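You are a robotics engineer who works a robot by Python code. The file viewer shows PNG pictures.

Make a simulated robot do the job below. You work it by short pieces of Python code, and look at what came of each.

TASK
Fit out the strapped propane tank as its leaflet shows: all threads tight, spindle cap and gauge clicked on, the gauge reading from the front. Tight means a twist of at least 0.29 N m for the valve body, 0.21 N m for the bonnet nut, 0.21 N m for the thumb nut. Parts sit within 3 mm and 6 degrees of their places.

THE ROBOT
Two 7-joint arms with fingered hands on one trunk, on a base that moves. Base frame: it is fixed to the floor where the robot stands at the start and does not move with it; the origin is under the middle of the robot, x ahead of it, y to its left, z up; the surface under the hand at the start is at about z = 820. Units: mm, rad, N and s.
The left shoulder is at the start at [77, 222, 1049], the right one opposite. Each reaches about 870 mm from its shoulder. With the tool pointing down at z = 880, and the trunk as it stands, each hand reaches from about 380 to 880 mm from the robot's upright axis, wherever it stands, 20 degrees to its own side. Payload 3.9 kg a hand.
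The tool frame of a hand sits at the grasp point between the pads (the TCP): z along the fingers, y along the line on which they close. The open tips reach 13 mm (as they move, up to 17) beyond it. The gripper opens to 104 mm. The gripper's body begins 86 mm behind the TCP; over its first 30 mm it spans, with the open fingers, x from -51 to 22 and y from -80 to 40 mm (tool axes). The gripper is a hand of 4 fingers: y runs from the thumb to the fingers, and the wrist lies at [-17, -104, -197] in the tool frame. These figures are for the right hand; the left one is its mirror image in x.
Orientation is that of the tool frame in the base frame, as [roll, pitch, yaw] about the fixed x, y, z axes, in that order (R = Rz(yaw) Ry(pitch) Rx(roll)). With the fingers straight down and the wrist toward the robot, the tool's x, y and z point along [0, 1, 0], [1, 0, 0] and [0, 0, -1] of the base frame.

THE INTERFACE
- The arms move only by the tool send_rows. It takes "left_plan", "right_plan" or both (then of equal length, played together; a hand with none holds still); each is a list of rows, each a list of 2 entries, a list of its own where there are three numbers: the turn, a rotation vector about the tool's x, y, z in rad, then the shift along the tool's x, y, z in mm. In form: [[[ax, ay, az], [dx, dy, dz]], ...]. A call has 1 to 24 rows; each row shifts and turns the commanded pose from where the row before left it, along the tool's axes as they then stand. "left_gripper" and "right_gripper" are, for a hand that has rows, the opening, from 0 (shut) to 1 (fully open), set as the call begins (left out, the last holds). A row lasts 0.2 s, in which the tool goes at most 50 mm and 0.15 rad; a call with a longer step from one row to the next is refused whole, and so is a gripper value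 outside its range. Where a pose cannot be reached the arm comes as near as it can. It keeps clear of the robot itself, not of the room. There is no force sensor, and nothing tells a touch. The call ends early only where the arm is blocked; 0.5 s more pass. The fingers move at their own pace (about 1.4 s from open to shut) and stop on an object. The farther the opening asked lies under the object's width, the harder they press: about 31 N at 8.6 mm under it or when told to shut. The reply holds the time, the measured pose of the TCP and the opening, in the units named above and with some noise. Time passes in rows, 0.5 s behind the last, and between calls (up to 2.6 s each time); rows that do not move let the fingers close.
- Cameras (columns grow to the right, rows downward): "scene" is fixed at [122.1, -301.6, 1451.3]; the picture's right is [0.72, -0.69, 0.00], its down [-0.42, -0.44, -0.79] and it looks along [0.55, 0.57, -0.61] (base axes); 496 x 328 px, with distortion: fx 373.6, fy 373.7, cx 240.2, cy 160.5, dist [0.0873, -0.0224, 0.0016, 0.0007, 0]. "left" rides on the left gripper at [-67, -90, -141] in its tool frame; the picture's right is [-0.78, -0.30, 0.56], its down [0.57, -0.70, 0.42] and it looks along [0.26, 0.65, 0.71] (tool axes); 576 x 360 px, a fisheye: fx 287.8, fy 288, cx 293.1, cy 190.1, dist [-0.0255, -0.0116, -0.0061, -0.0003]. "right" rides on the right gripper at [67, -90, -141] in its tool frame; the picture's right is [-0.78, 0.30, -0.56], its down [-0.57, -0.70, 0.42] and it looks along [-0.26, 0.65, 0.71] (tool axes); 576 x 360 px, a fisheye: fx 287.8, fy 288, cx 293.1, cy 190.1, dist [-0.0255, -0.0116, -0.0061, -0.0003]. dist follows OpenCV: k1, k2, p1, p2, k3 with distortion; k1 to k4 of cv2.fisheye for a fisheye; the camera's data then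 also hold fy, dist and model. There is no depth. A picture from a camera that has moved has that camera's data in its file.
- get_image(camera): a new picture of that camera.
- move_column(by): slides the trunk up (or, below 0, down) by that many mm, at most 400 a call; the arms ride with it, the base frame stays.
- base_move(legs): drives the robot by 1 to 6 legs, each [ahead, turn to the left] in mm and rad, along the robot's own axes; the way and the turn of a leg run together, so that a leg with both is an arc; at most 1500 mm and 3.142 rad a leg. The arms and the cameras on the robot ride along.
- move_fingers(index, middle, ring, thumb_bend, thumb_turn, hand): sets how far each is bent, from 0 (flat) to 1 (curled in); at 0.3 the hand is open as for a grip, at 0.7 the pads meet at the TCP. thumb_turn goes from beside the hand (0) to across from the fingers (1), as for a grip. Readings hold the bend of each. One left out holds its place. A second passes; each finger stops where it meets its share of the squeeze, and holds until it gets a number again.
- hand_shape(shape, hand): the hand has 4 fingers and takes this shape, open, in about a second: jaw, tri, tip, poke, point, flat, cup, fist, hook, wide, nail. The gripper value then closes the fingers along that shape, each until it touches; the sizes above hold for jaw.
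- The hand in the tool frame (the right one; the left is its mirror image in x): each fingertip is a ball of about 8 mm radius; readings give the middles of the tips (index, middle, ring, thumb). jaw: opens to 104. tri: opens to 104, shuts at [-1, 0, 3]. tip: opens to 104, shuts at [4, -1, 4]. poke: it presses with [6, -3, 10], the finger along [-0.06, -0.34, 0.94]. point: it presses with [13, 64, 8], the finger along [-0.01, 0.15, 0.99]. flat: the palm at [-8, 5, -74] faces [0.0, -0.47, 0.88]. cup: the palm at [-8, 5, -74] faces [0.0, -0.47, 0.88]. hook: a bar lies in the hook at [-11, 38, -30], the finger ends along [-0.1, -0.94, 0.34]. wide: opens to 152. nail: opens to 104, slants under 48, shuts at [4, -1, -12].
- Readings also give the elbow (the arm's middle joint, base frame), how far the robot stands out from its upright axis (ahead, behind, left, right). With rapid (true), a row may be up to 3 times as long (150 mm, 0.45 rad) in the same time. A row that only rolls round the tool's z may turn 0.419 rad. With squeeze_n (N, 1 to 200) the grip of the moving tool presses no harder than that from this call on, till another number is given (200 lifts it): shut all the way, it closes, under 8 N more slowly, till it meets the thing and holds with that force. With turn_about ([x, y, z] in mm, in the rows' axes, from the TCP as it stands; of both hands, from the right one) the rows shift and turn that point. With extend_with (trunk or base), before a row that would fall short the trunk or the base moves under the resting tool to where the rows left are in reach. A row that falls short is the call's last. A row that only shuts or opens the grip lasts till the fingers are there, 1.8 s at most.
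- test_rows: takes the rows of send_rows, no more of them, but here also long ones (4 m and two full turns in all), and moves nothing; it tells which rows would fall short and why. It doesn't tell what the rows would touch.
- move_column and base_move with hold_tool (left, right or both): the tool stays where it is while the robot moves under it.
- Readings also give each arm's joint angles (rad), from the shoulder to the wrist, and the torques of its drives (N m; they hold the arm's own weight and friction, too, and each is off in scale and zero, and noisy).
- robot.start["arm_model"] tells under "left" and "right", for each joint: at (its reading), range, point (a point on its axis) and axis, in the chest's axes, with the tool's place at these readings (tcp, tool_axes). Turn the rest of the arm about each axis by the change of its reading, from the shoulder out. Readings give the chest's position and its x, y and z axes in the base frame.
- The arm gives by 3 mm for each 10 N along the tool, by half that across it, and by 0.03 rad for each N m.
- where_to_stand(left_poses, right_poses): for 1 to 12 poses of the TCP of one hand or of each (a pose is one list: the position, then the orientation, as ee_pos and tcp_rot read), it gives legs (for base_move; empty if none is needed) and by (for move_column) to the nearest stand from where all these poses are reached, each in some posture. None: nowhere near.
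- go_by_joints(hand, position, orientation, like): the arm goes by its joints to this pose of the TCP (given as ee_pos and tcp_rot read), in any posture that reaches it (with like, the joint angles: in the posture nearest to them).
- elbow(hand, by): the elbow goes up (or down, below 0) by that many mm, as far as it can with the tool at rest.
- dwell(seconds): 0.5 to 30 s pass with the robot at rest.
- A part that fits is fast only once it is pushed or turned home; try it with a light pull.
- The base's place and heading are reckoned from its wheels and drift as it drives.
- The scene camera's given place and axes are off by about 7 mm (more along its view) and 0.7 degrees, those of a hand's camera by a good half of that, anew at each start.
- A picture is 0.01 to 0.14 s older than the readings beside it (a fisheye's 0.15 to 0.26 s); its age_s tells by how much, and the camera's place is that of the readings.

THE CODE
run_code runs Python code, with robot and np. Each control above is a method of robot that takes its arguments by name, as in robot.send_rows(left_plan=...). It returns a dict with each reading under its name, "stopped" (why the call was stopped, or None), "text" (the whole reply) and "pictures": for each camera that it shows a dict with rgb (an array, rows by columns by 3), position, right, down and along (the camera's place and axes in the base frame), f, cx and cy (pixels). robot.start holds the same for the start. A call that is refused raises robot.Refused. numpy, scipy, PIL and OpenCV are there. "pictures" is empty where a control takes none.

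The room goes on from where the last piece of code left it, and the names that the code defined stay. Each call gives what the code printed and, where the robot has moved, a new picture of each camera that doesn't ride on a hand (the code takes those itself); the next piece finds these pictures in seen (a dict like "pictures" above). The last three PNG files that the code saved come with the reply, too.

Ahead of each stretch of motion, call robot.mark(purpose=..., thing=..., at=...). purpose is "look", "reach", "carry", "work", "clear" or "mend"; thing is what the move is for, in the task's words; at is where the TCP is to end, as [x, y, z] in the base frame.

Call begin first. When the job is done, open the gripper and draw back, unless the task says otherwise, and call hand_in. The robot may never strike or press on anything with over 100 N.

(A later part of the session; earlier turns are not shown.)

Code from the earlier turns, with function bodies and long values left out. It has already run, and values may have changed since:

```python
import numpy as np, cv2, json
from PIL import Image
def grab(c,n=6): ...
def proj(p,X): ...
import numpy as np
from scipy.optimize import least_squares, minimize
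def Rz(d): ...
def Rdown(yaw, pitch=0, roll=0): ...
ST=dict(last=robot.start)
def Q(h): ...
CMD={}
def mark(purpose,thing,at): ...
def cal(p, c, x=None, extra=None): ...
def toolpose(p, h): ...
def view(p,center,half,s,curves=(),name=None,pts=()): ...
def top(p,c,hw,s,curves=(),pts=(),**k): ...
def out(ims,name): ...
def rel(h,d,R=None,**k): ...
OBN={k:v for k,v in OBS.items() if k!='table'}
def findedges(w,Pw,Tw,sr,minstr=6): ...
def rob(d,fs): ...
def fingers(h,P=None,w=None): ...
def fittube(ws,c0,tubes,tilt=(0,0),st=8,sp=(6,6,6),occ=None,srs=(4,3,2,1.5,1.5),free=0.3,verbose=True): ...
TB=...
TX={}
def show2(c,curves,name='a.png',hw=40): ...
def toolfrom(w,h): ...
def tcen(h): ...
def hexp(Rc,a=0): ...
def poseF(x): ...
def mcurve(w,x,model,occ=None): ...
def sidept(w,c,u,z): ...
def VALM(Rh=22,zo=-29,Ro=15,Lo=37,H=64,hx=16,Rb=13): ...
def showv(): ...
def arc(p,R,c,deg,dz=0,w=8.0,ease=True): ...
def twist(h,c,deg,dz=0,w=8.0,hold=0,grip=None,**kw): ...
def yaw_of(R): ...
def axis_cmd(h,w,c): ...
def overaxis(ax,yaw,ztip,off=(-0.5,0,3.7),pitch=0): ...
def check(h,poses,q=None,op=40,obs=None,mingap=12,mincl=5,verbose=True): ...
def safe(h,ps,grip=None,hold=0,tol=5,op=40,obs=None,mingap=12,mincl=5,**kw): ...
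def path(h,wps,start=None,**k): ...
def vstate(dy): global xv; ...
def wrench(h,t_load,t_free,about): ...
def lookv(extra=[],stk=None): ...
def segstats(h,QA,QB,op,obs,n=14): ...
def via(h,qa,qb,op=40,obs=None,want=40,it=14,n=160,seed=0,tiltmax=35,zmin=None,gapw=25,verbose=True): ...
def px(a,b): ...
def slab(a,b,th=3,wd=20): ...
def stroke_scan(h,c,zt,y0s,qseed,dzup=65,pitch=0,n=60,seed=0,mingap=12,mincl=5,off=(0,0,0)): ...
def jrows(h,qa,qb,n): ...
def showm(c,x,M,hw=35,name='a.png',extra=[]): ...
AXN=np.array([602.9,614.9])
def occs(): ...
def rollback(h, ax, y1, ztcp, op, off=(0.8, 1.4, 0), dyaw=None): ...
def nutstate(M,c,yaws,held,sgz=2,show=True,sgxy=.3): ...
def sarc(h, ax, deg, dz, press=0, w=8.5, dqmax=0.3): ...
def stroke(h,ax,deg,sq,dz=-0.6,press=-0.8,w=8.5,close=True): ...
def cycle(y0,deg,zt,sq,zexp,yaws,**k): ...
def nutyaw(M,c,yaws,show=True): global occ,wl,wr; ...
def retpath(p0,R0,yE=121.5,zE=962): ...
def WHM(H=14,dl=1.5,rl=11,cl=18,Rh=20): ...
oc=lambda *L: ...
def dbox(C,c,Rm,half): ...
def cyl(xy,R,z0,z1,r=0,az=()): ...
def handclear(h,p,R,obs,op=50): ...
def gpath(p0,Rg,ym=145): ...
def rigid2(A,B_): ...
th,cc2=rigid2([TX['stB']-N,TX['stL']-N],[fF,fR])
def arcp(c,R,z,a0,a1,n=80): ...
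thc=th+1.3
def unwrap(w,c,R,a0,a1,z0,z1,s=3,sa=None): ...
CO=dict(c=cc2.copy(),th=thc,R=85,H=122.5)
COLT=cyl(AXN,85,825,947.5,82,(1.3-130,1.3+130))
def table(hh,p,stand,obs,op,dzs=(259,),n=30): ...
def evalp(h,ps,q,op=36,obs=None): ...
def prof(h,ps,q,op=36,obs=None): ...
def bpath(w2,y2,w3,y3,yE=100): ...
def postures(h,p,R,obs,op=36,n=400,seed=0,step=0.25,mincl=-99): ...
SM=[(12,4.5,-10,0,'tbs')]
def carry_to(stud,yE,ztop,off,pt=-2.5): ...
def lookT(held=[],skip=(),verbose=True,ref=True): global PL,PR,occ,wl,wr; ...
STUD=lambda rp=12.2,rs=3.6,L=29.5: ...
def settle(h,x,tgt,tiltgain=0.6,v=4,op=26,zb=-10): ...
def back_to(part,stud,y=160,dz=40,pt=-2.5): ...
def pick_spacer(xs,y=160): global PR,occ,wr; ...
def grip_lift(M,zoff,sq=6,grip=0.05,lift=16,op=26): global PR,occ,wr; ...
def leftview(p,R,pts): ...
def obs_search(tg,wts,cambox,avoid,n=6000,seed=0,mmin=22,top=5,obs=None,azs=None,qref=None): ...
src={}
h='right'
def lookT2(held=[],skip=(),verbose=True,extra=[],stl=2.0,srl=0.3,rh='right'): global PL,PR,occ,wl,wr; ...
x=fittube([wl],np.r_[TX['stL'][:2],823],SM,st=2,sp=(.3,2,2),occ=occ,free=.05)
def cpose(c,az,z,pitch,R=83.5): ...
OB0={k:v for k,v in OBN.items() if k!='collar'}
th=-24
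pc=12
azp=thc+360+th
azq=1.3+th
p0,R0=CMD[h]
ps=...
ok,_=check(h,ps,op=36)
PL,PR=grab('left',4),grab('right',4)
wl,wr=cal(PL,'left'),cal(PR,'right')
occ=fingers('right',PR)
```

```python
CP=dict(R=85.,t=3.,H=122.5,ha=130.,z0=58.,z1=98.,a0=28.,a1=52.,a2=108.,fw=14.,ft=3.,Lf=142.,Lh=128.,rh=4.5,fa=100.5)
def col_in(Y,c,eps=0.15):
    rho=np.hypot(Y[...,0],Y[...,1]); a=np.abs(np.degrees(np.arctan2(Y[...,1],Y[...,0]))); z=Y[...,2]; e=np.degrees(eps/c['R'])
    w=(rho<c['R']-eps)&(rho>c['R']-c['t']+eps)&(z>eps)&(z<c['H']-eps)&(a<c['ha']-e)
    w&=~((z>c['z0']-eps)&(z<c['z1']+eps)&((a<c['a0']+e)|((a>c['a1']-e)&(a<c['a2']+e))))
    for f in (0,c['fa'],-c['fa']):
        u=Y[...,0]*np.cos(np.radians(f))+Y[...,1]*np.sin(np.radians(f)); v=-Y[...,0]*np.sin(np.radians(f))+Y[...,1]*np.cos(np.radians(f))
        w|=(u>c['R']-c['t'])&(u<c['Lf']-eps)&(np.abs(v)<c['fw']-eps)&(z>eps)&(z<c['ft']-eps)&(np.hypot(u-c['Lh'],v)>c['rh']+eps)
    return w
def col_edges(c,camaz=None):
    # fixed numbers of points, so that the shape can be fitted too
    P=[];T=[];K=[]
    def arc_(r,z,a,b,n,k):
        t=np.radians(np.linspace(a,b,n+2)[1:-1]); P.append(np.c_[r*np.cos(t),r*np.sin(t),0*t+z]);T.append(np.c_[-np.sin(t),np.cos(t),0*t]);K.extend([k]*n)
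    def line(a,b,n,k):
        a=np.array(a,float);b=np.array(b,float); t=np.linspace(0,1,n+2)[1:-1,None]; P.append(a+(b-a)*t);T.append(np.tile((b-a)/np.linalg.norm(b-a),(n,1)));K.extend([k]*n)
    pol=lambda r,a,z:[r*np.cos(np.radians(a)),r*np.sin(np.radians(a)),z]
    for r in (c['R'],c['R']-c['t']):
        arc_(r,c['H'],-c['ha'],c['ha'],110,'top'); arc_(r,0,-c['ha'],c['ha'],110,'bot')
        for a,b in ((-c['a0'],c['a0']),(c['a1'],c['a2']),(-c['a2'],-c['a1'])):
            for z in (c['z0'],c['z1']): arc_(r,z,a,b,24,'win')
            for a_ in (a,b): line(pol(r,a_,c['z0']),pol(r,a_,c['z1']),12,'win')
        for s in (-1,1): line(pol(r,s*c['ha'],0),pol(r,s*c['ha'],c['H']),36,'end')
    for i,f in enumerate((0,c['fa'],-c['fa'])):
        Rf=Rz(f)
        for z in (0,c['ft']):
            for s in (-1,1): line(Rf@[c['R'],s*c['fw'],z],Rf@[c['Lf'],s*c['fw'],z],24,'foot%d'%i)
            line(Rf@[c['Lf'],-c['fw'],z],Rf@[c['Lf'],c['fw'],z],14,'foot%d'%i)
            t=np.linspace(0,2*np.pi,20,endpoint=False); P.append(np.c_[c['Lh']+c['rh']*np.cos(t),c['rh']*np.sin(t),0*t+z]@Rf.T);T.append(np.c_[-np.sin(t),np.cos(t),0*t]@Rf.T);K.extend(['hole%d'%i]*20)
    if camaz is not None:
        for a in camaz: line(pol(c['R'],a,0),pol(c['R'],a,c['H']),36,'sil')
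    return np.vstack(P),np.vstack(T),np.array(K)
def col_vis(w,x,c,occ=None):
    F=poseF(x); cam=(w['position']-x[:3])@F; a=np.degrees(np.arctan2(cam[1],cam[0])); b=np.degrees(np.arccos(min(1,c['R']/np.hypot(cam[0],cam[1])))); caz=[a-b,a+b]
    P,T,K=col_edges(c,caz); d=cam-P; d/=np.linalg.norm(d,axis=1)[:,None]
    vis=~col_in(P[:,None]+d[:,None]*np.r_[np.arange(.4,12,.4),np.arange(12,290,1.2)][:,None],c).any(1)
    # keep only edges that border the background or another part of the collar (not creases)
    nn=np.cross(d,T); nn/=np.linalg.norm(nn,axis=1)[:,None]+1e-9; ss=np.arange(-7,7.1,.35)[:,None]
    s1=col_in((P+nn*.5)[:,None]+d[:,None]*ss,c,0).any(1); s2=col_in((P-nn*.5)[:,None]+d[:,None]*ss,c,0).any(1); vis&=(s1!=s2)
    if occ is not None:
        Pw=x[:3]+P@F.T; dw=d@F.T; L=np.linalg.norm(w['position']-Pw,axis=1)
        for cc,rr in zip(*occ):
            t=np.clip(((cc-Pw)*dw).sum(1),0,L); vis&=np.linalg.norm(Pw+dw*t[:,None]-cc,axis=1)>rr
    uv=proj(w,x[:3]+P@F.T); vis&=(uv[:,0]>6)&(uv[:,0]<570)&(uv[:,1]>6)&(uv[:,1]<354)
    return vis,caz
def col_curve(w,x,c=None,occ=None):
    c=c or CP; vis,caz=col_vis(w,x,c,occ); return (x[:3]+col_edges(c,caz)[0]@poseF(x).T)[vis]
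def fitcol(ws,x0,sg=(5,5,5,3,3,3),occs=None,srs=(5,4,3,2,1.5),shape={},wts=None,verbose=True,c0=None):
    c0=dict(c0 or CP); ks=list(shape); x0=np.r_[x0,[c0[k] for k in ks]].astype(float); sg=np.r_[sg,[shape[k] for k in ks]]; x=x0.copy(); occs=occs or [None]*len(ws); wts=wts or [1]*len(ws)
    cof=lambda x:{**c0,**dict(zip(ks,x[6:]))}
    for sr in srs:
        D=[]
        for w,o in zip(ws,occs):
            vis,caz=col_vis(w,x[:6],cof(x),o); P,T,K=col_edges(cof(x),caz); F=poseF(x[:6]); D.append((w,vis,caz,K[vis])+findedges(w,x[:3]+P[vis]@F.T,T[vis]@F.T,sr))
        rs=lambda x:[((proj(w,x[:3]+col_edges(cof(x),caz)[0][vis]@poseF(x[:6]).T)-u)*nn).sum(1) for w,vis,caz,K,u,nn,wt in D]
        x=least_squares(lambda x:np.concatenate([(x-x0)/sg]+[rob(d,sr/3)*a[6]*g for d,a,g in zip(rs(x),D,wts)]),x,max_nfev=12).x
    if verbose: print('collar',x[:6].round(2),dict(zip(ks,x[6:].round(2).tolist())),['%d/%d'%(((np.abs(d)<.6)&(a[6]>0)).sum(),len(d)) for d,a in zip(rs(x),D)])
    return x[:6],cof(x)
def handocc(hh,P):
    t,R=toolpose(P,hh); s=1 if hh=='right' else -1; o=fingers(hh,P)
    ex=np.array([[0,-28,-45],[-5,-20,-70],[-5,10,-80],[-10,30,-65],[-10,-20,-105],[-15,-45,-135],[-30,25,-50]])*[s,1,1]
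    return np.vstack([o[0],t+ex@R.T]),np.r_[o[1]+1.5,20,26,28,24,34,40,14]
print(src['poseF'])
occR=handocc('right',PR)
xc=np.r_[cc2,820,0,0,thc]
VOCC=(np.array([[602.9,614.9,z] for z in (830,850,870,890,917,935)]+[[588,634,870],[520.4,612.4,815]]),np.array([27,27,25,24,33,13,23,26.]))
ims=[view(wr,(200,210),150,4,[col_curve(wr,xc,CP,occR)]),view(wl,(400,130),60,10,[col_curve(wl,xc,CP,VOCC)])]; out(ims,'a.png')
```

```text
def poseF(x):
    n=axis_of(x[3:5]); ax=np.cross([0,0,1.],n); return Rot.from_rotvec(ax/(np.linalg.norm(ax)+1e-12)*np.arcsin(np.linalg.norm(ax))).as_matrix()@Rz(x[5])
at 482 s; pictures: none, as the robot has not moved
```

View /workdir/runs/start0/a.png

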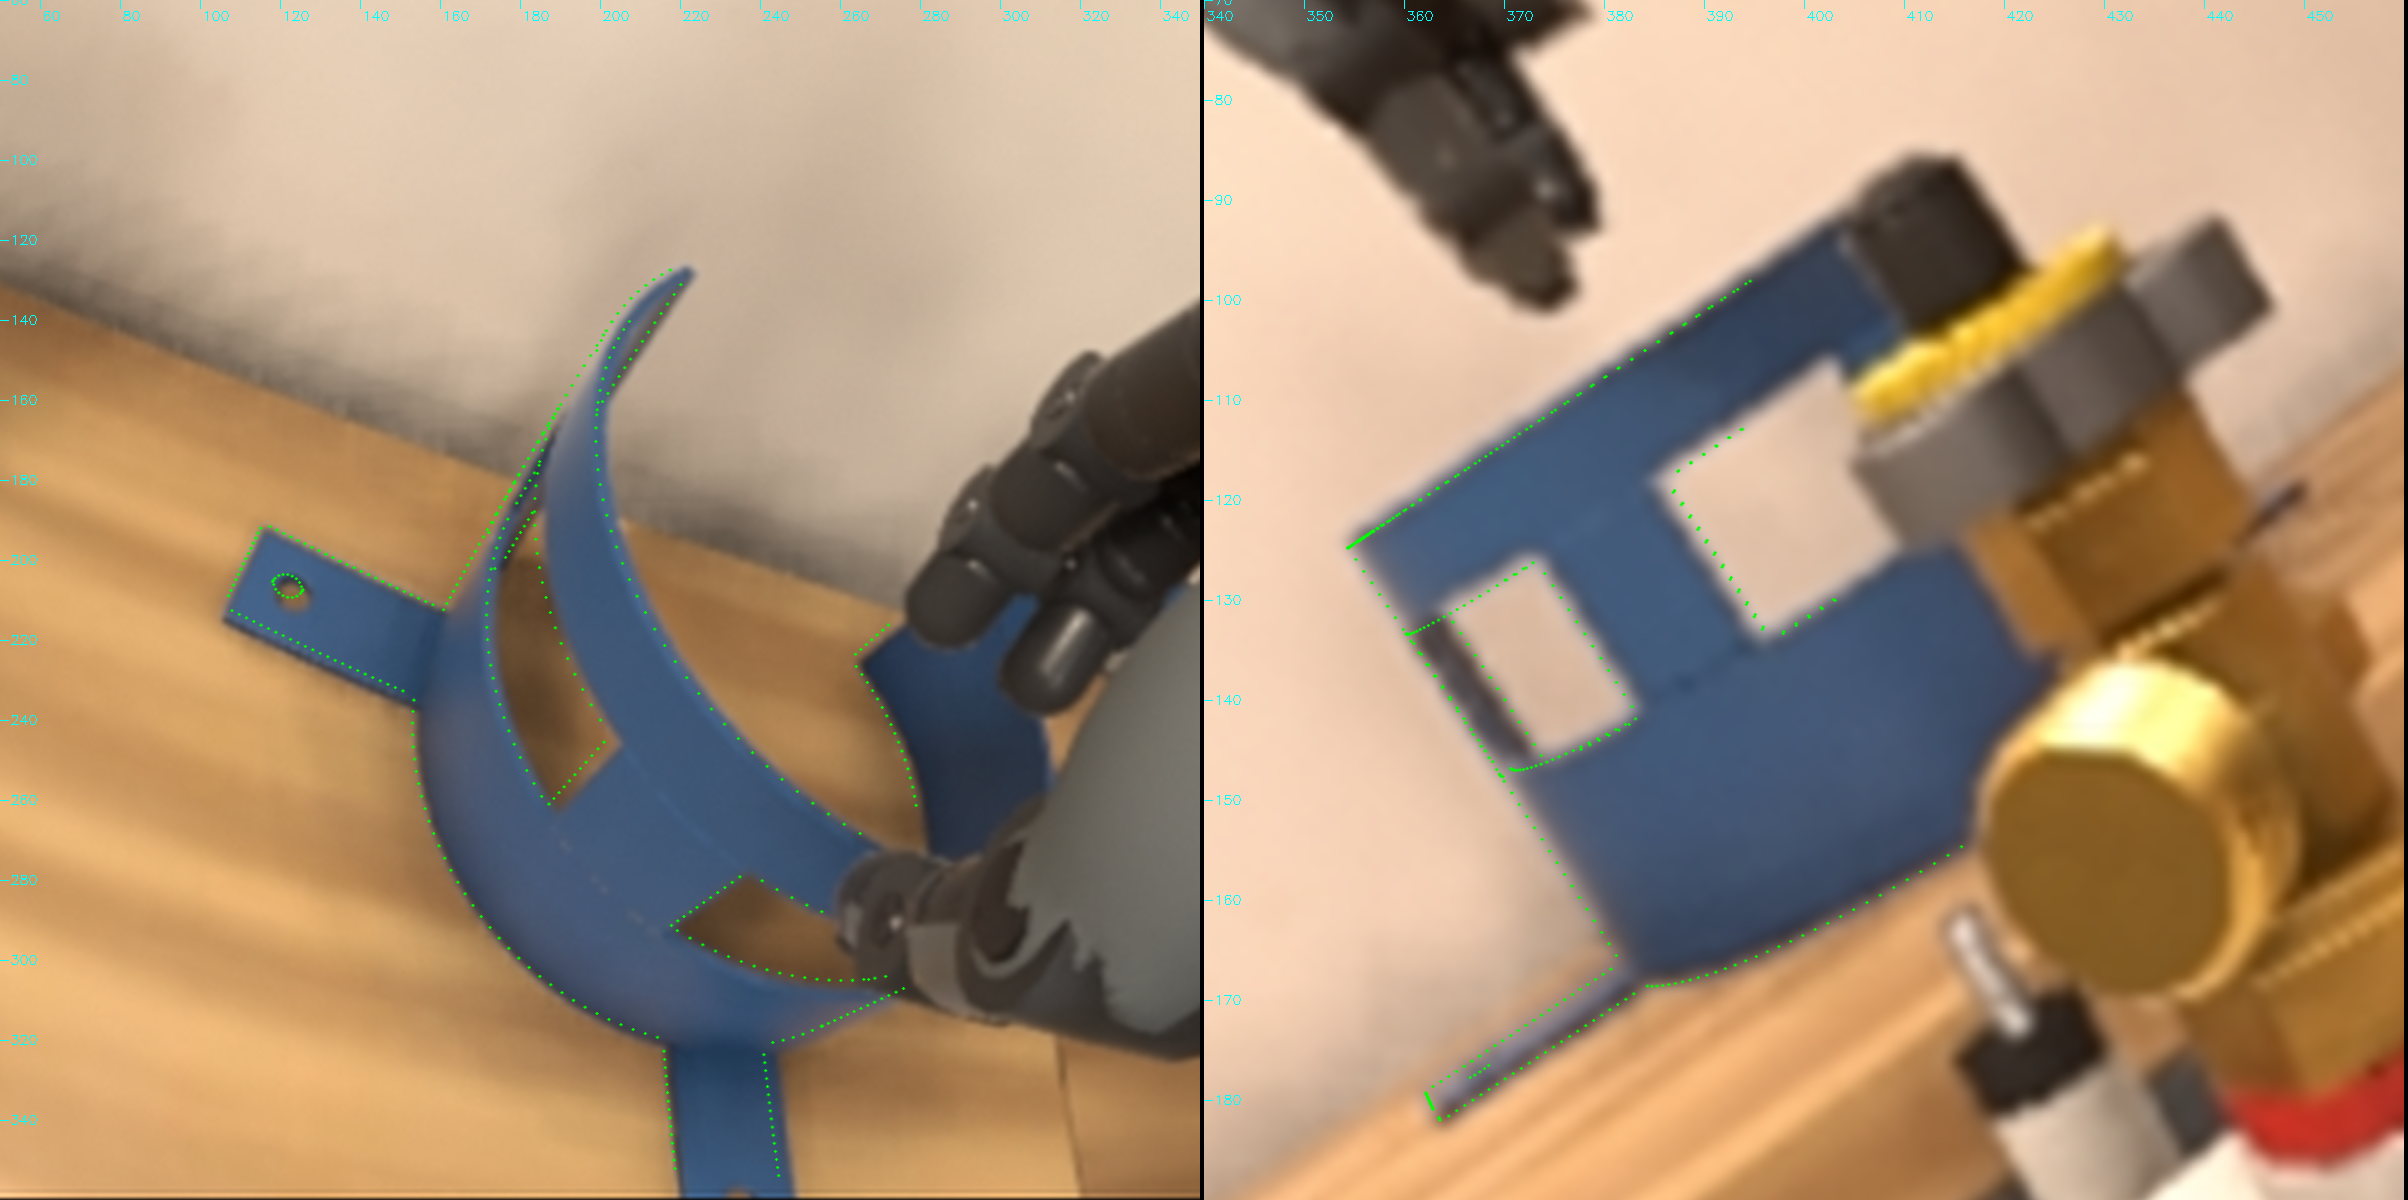

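```python
xr,_=fitcol([wr],xc,sg=(5,5,1,.5,.5,3),occs=[occR])
sh=dict(R=1,t=.7,H=1.5,ha=2,z0=1.5,z1=1.5,a0=2,a1=2,a2=2,fw=1,ft=.5,Lf=2,rh=.7,fa=1)
xr2,c2=fitcol([wr],xr,sg=(5,5,2,.5,.5,3),occs=[occR],shape=sh,srs=(3,2,1.5,1.5))
xl2,c3=fitcol([wl],xr2,sg=(1,5,3,.3,.3,1),occs=[VOCC],c0=c2,srs=(3,2,1.5,1.5))
ims=[view(wr,(200,225),135,5,[col_curve(wr,xr2,c2,occR)]),view(wl,(400,130),60,8,[col_curve(wl,xl2,c2,VOCC)])]; out(ims,'b.png')
```

```text
collar [ 959.8   544.06  822.17    0.28   -0.09 -175.42] {} ['299/410']
collar [ 959.88  543.91  821.7     0.23   -0.1  -175.73] {'R': 85.12, 't': 2.82, 'H': 123.14, 'ha': 129.71, 'z0': 59.37, 'z1': 98.46, 'a0': 28.0, 'a1': 51.94, 'a2': 108.17, 'fw': 15.83, 'ft': 2.97, 'Lf': 142.47, 'rh': 4.74, 'fa': 99.98} ['356/409']
collar [ 958.87  545.39  820.76    0.07    0.03 -175.37] {} ['343/391']
at 482 s; pictures: none, as the robot has not moved
```

View /workdir/runs/start0/b.png

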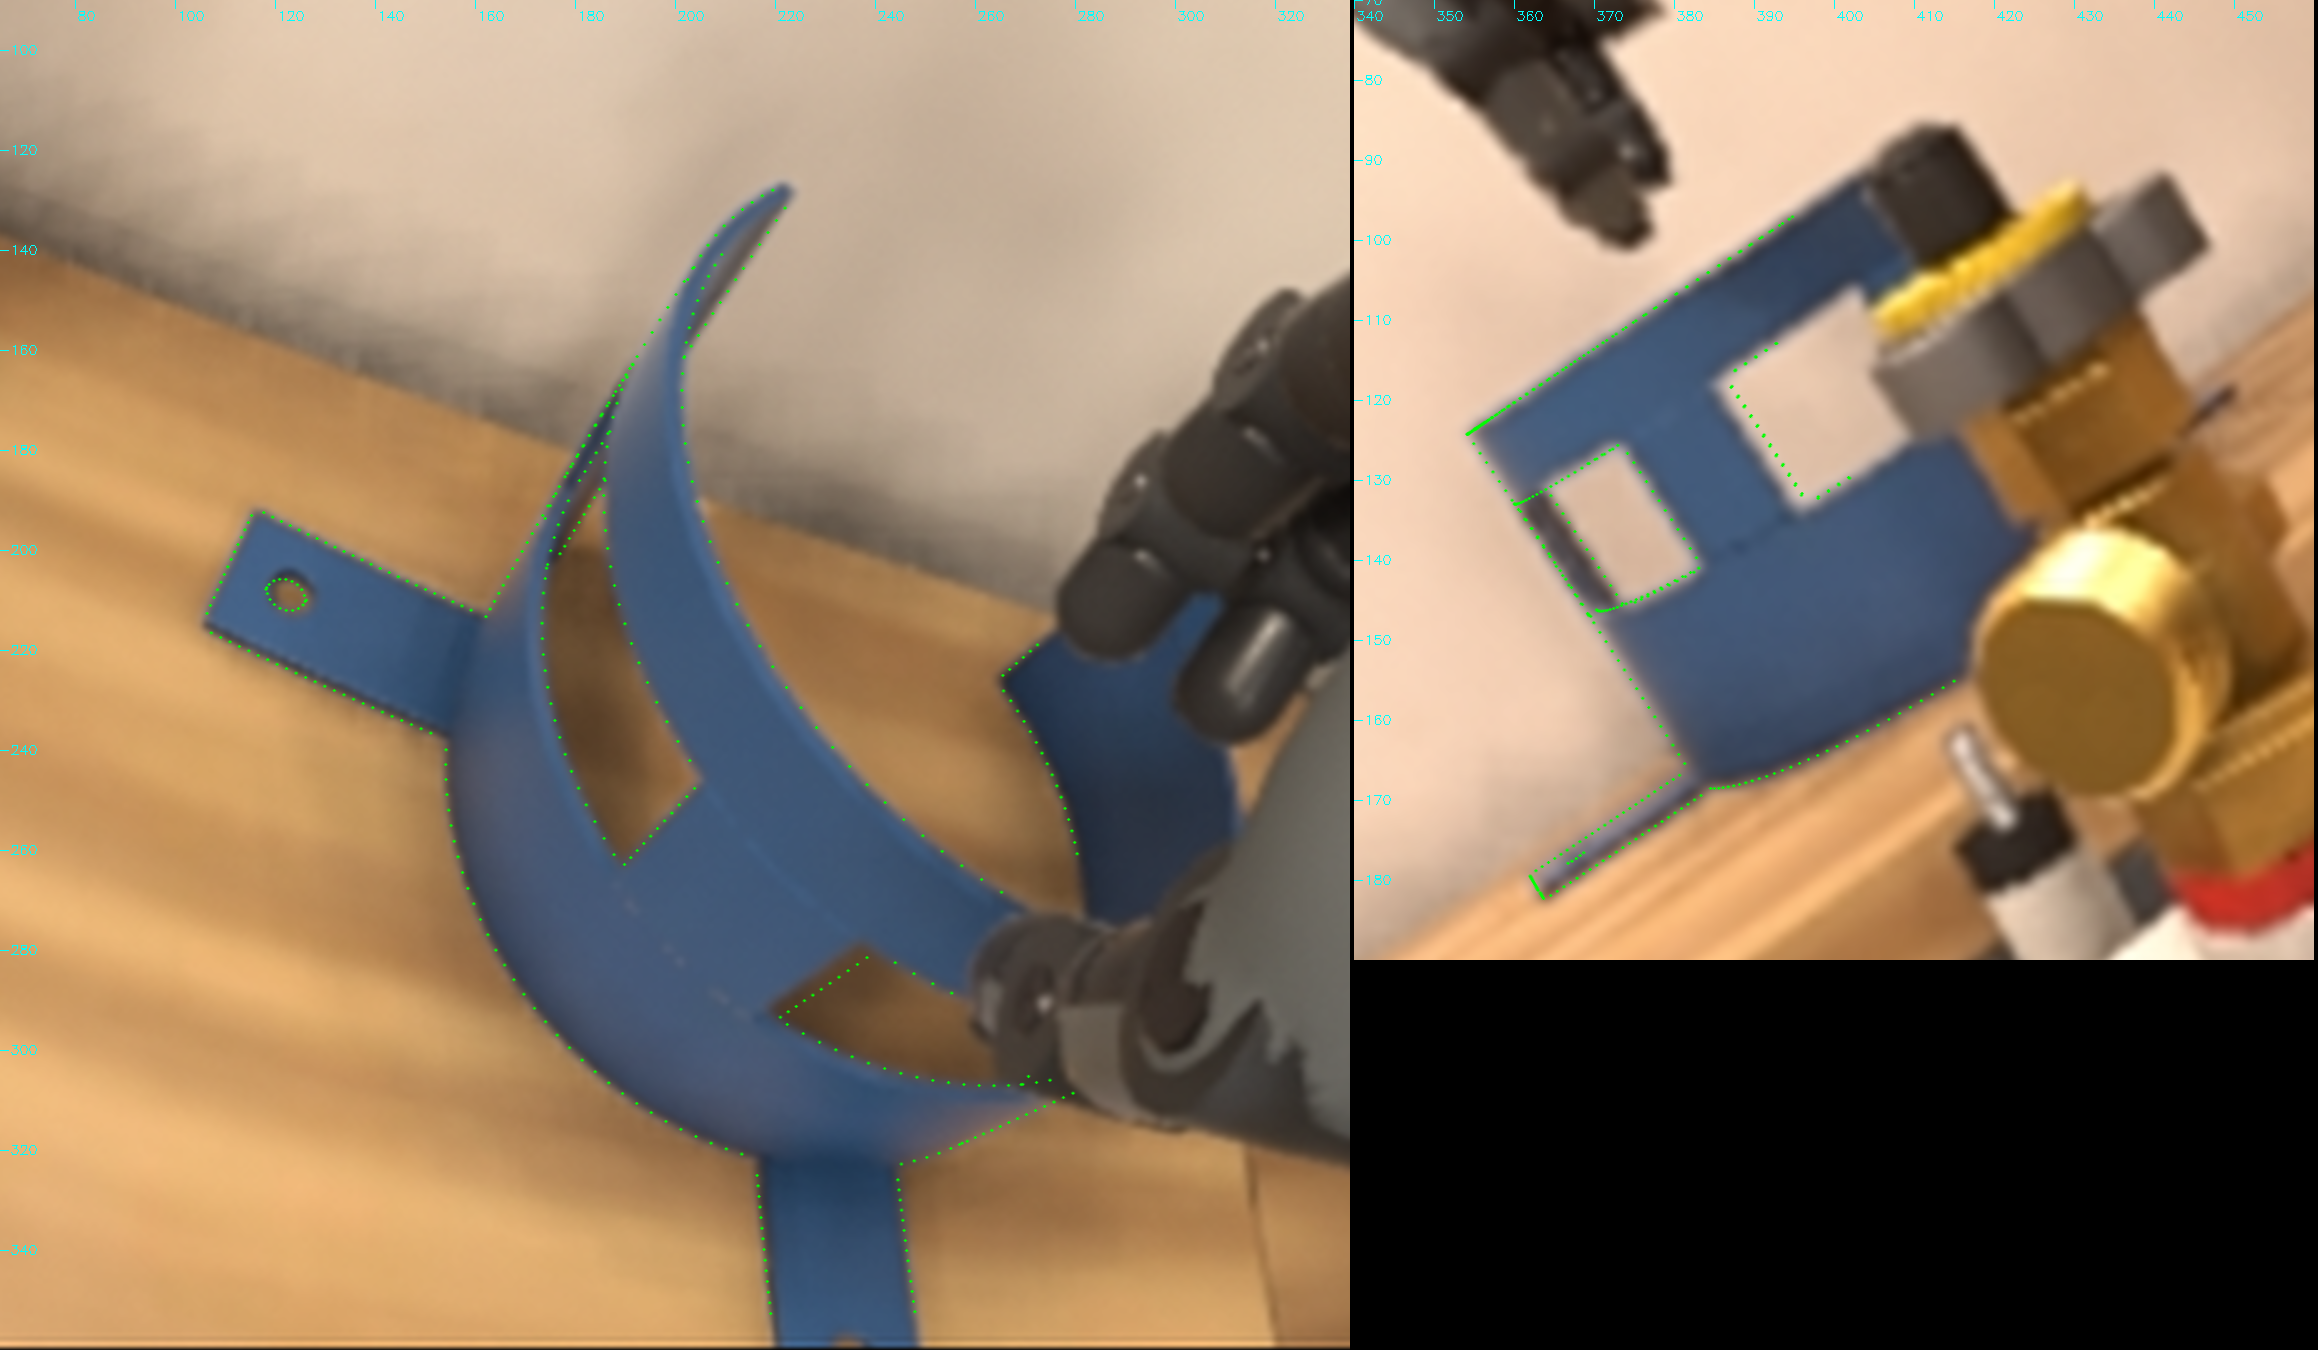

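```python
c2['a0']=30.2; c2['rh']=5.2; c2['fw']=15.5; c2['fa']=100.
xr2,c2=fitcol([wr],xr2,sg=(5,5,2,.5,.5,3),occs=[occR],shape={**sh,'Lh':1.5},srs=(2,1.5,1.5),c0=c2)
hp=xr2[:3]+poseF(xr2)@Rz(-c2['fa'])@[128,0,3]
t_=np.linspace(0,6.283,40); cir=lambda c,r:c+np.c_[r*np.cos(t_),r*np.sin(t_),0*t_]
out([top(wr,hp,22,20,[cir(hp,4.5),cir(hp,5.5)],tick=2),top(wr,hp,22,20,[],tick=2)],'a.png'); print(hp)
print(np.linalg.norm(TX['stL'][:2]-TX['stR'][:2]),np.linalg.norm(TX['stL'][:2]-TX['stB'][:2]),np.linalg.norm(TX['stB'][:2]-TX['stR'][:2]), 2*128*np.sin(np.radians(100)),2*128*np.sin(np.radians(50)))
```

```text
collar [ 959.85  543.94  821.68    0.16   -0.07 -175.69] {'R': 85.05, 't': 2.74, 'H': 123.54, 'ha': 129.73, 'z0': 59.86, 'z1': 98.72, 'a0': 29.85, 'a1': 51.99, 'a2': 108.31, 'fw': 15.86, 'ft': 2.97, 'Lf': 142.46, 'rh': 4.99, 'fa': 100.05, 'Lh': 127.21} ['372/408']
[972.66876248 671.29080486 824.79755391]
253.2344220282859 196.55151996359632 196.74252844771516 252.11078477112525 196.10737743845837
at 482 s; pictures: a.png
```

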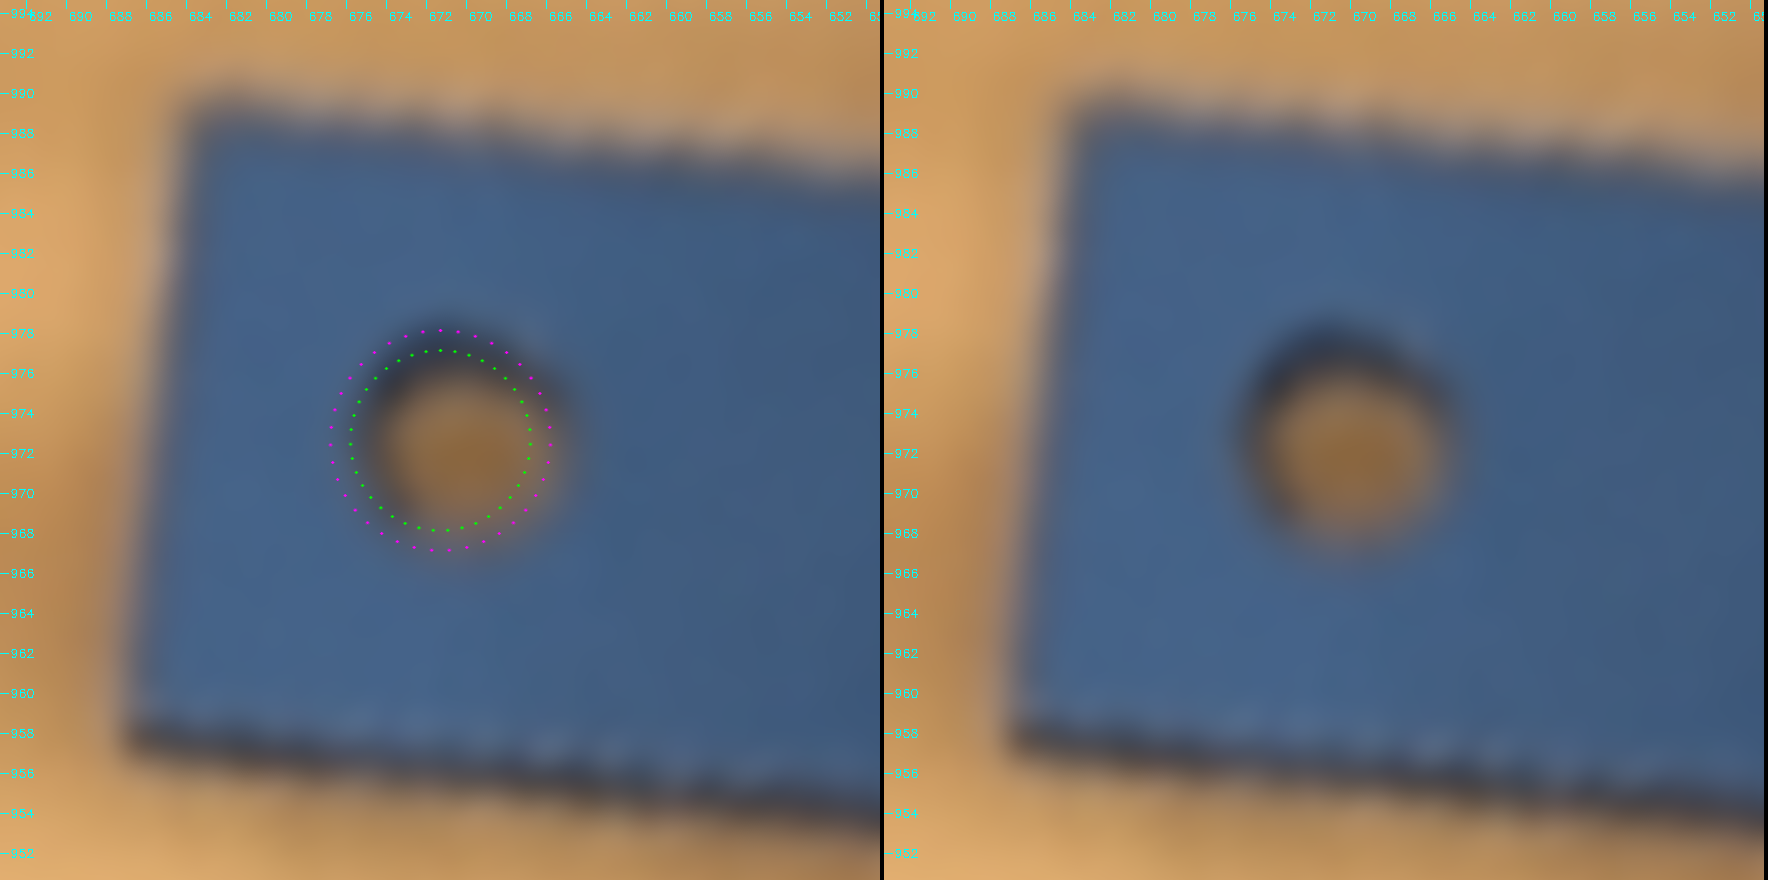

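View /workdir/runs/start0/a.png

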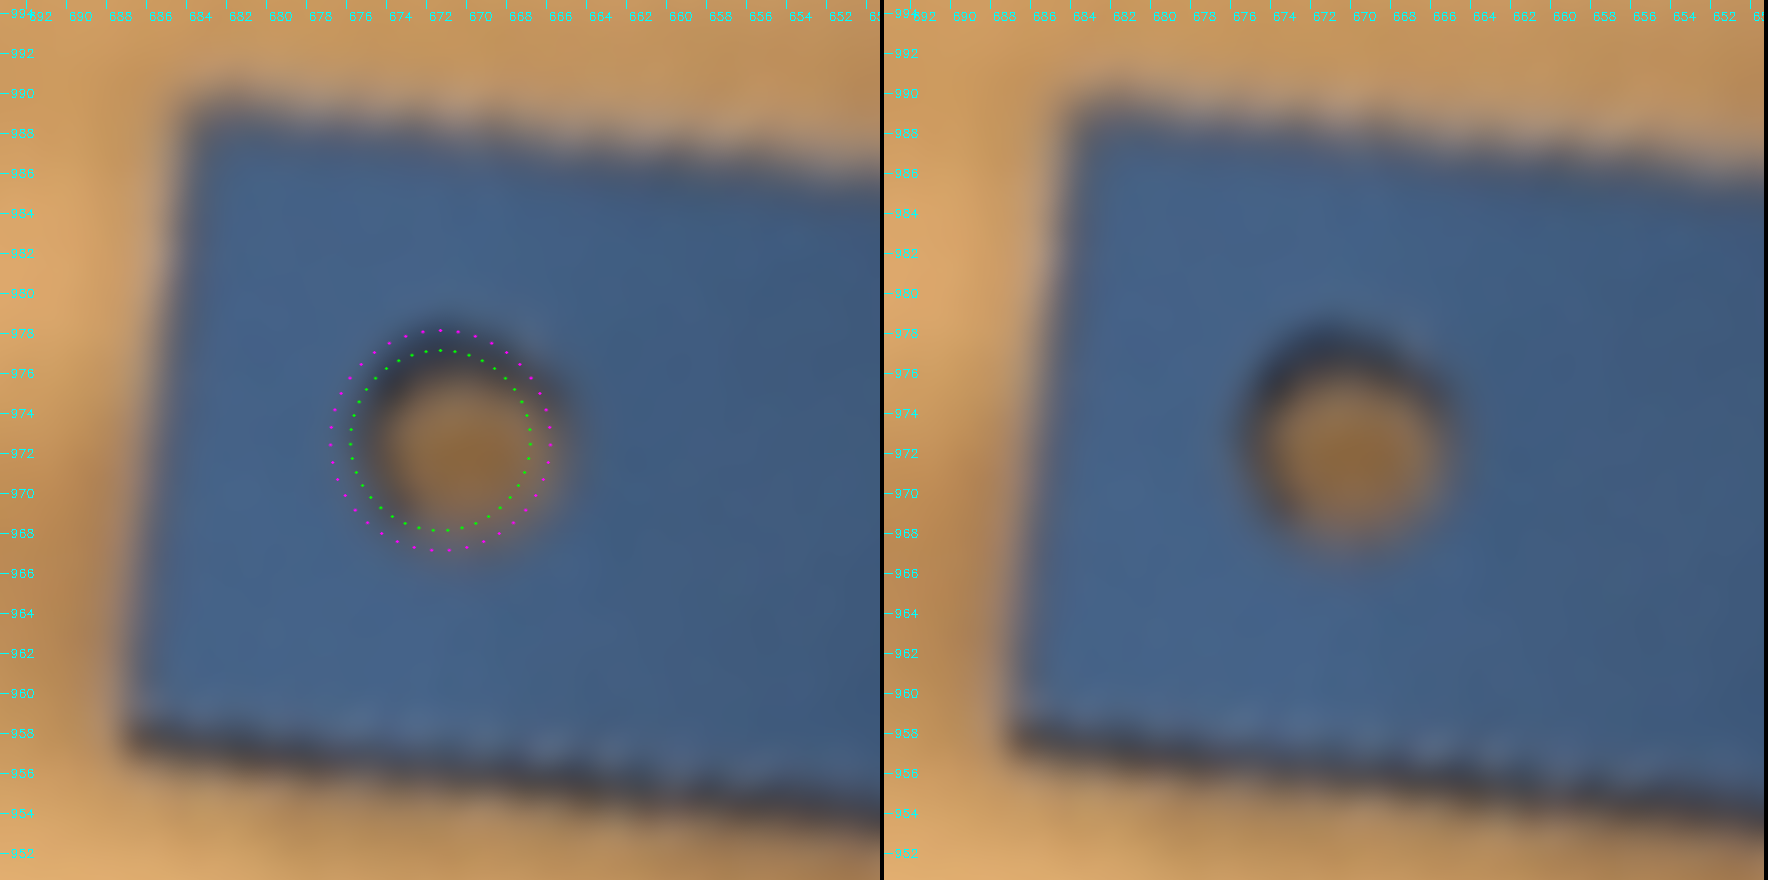

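```python
CP=dict(R=85.6,t=2.8,H=124.2,ha=129.8,z0=60.2,z1=99.4,a0=30.,a1=52.,a2=108.2,fw=15.9,ft=3.,Lf=143.4,Lh=128.2,rh=5.3,fa=100.05)
xc,_=fitcol([wr],xr2,sg=(5,5,3,.5,.5,3),occs=[occR],srs=(3,2,1.5))
azp=xc[5]+360+th
pg,Rg=cpose(xc[:2],azp,xc[2]+111,pc,R=84.2); pg=pg+CMD[h][0]-toolfrom(wr,h)[0]; print(pg,azp)
mark('reach','collar',pg)
safe(h,path(h,[(pg+[0,0,22],Rg),(pg,Rg,10)],v=15),hold=1,op=36,obs=OB0)
tq_free=np.array(ST['last'][h+'_joint torques'])
PR=grab('right',4); wr=cal(PR,'right'); occR=handocc(h,PR)
xc,_=fitcol([wr],xc,sg=(5,5,3,.5,.5,3),occs=[occR],srs=(4,3,2,1.5))
t,R_=toolfrom(wr,h); tp=(t+np.array(ST['last'][h+'_fingertips'])@R_.T-xc[:3])@poseF(xc); print('tips r,az,z',np.c_[np.hypot(tp[:,0],tp[:,1]),np.degrees(np.arctan2(tp[:,1],tp[:,0])),tp[:,2]].round(1))
view(wr,(210,200),160,4,[col_curve(wr,xc,CP,occR)],name='a.png');
```

```text
collar [ 960.77  543.15  820.11    0.16   -0.07 -175.69] {} ['370/409']
[881.4057238  572.66612135 934.09248152] 160.31465933315096
right t 483.1 pos [881.7 572.2 934.8] err [ 0.3 -0.5  0.7] rot err [-0.  -0.  -0.2] w 34.7 q [ 1.33  0.27 -1.5   0.93  0.73 -1.62  2.05]
collar [ 962.07  542.88  816.41    0.15   -0.09 -175.72] {} ['354/377']
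tips r,az,z [[ 61.4 -34.1 118.1]
 [ 61.6 -14.8 119.1]
 [107.   -9.2 167.2]
 [110.7 -24.8 109.1]]
at 483 s; pictures: scene, a.png
```

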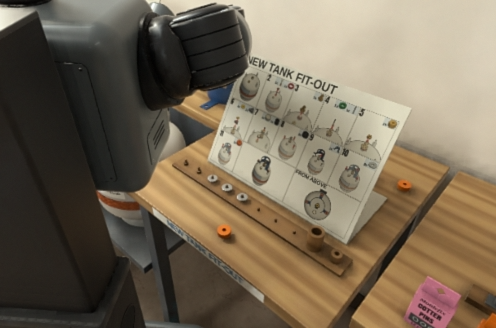

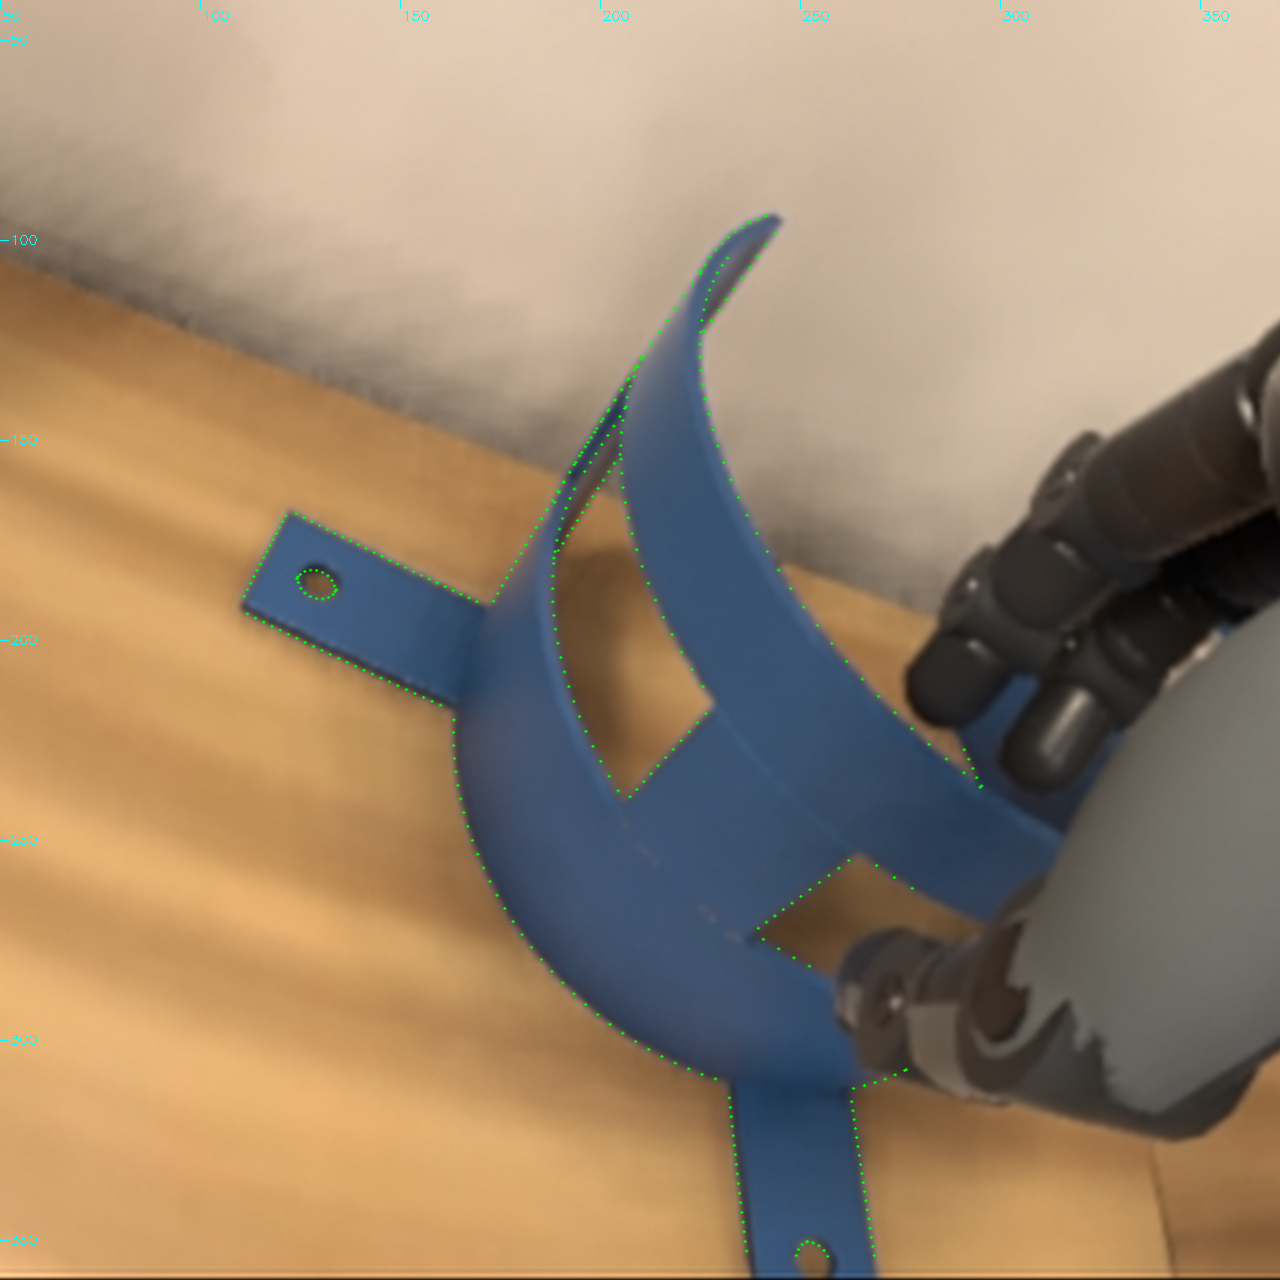

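```python
p0,R0=CMD[h]; inw=-np.r_[np.cos(np.radians(azp)),np.sin(np.radians(azp)),0]
safe(h,path(h,[(p0+inw*1.0+[0,0,-4],None,4)]),op=36,obs=OB0)
tq_free=np.array(ST['last'][h+'_joint torques'])
rel(h,[0,0,0],grip=0.0,squeeze_n=200,verbose=True); print(ST['last'][h+'_fingertips'])
def colstate(x0,show=True,sg=(8,8,8,6,6,6),srs=(8,6,4,3,2,1.5)):
    global PR,wr,occR
    PR=grab('right',3); wr=cal(PR,'right'); occR=handocc(h,PR)
    x,_=fitcol([wr],x0,sg=sg,occs=[occR],srs=srs)
    t,R_=toolfrom(wr,h); tp=(t+np.array(ST['last'][h+'_fingertips'])[[0,1,3]]@R_.T-x[:3])@poseF(x); print('tips r,az,z',np.c_[np.hypot(tp[:,0],tp[:,1]),np.degrees(np.arctan2(tp[:,1],tp[:,0])),tp[:,2]].round(1).tolist())
    if show: view(wr,(210,200),160,4,[col_curve(wr,x,CP,occR)],name='a.png')
    return x
xc=colstate(xc)
```

```text
right t 483.8 pos [883.4 572.3 930.7] err [ 1.1 -0.   0.6] rot err [ 0.1 -0.1 -0.3] w 34.7 q [ 1.33  0.27 -1.5   0.92  0.73 -1.61  2.05]
right t 485.5 pos [883.  571.9 930.6] err [ 0.7 -0.4  0.5] rot err [ 0.1 -0.1 -0.3] w 0.0 q [ 1.33  0.27 -1.5   0.92  0.72 -1.61  2.05]
[[7.4, 7.8, 3.9], [-10.8, 7.8, 4.9], [-29.9, -7.1, -55.1], [0.0, -5.7, 3.5]]
collar [ 962.65  541.4   821.03    0.15   -0.02 -175.81] {} ['355/376']
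tips r,az,z [[76.1, -30.8, 108.1], [75.9, -17.1, 107.1], [88.9, -25.1, 105.6]]
at 486 s; pictures: scene, a.png
```

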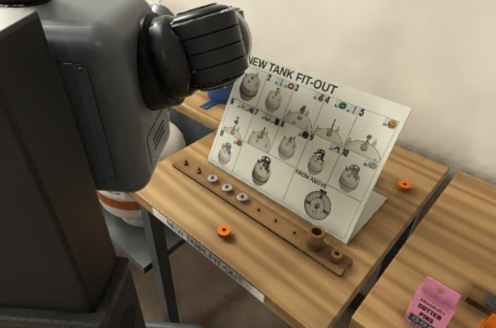

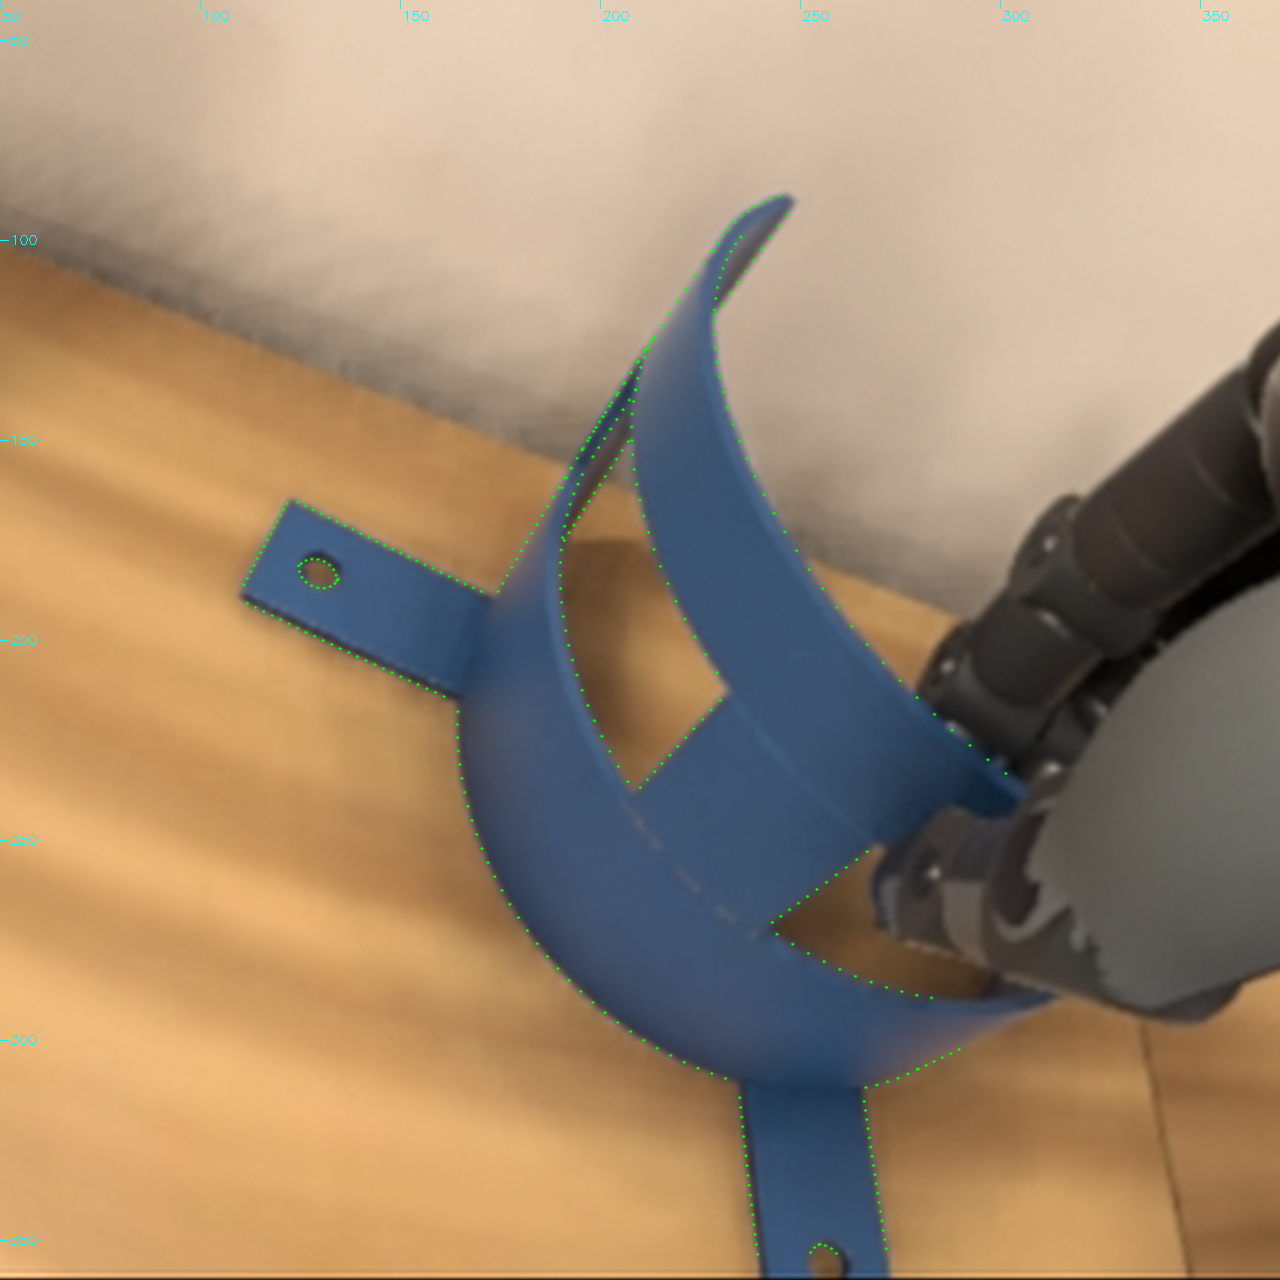

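```python
mark('carry','collar',cpose(AXN,azq,930,pc)[0])
p0,R0=CMD[h]
safe(h,path(h,[(p0+[0,0,25],None,5)]),hold=1,op=10,obs=OB0)
print(ST['last'][h+'_fingertips'],np.array(ST['last'][h+'_joint torques'])-tq_free)
PL=grab('left',3); wl=cal(PL,'left')
xc1=colstate(xc+[0,0,22,0,0,0],srs=(12,9,6,4,3,2,1.5))
view(wl,(400,120),80,6,[col_curve(wl,xc1,CP,VOCC)],name='b.png');
```

```text
right t 487.7 pos [883.  571.6 954.8] err [ 0.7 -0.7 -0.3] rot err [ 0.   0.3 -0.1] w 0.0 q [ 1.35  0.31 -1.46  0.99  0.73 -1.66  2.03]
[[7.4, 7.8, 3.9], [-11.1, 6.9, 4.6], [-30.5, -5.0, -63.9], [-1.3, -5.1, 2.5]] [ 3.2   1.5   1.62  0.08 -1.1  -0.46  0.13]
collar [ 959.91  542.75  855.96   -6.1     2.09 -176.89] {} ['109/377']
tips r,az,z [[62.8, -32.6, 104.1], [63.2, -15.7, 103.4], [74.9, -24.4, 104.4]]
at 488 s; pictures: scene, a.png, b.png
```

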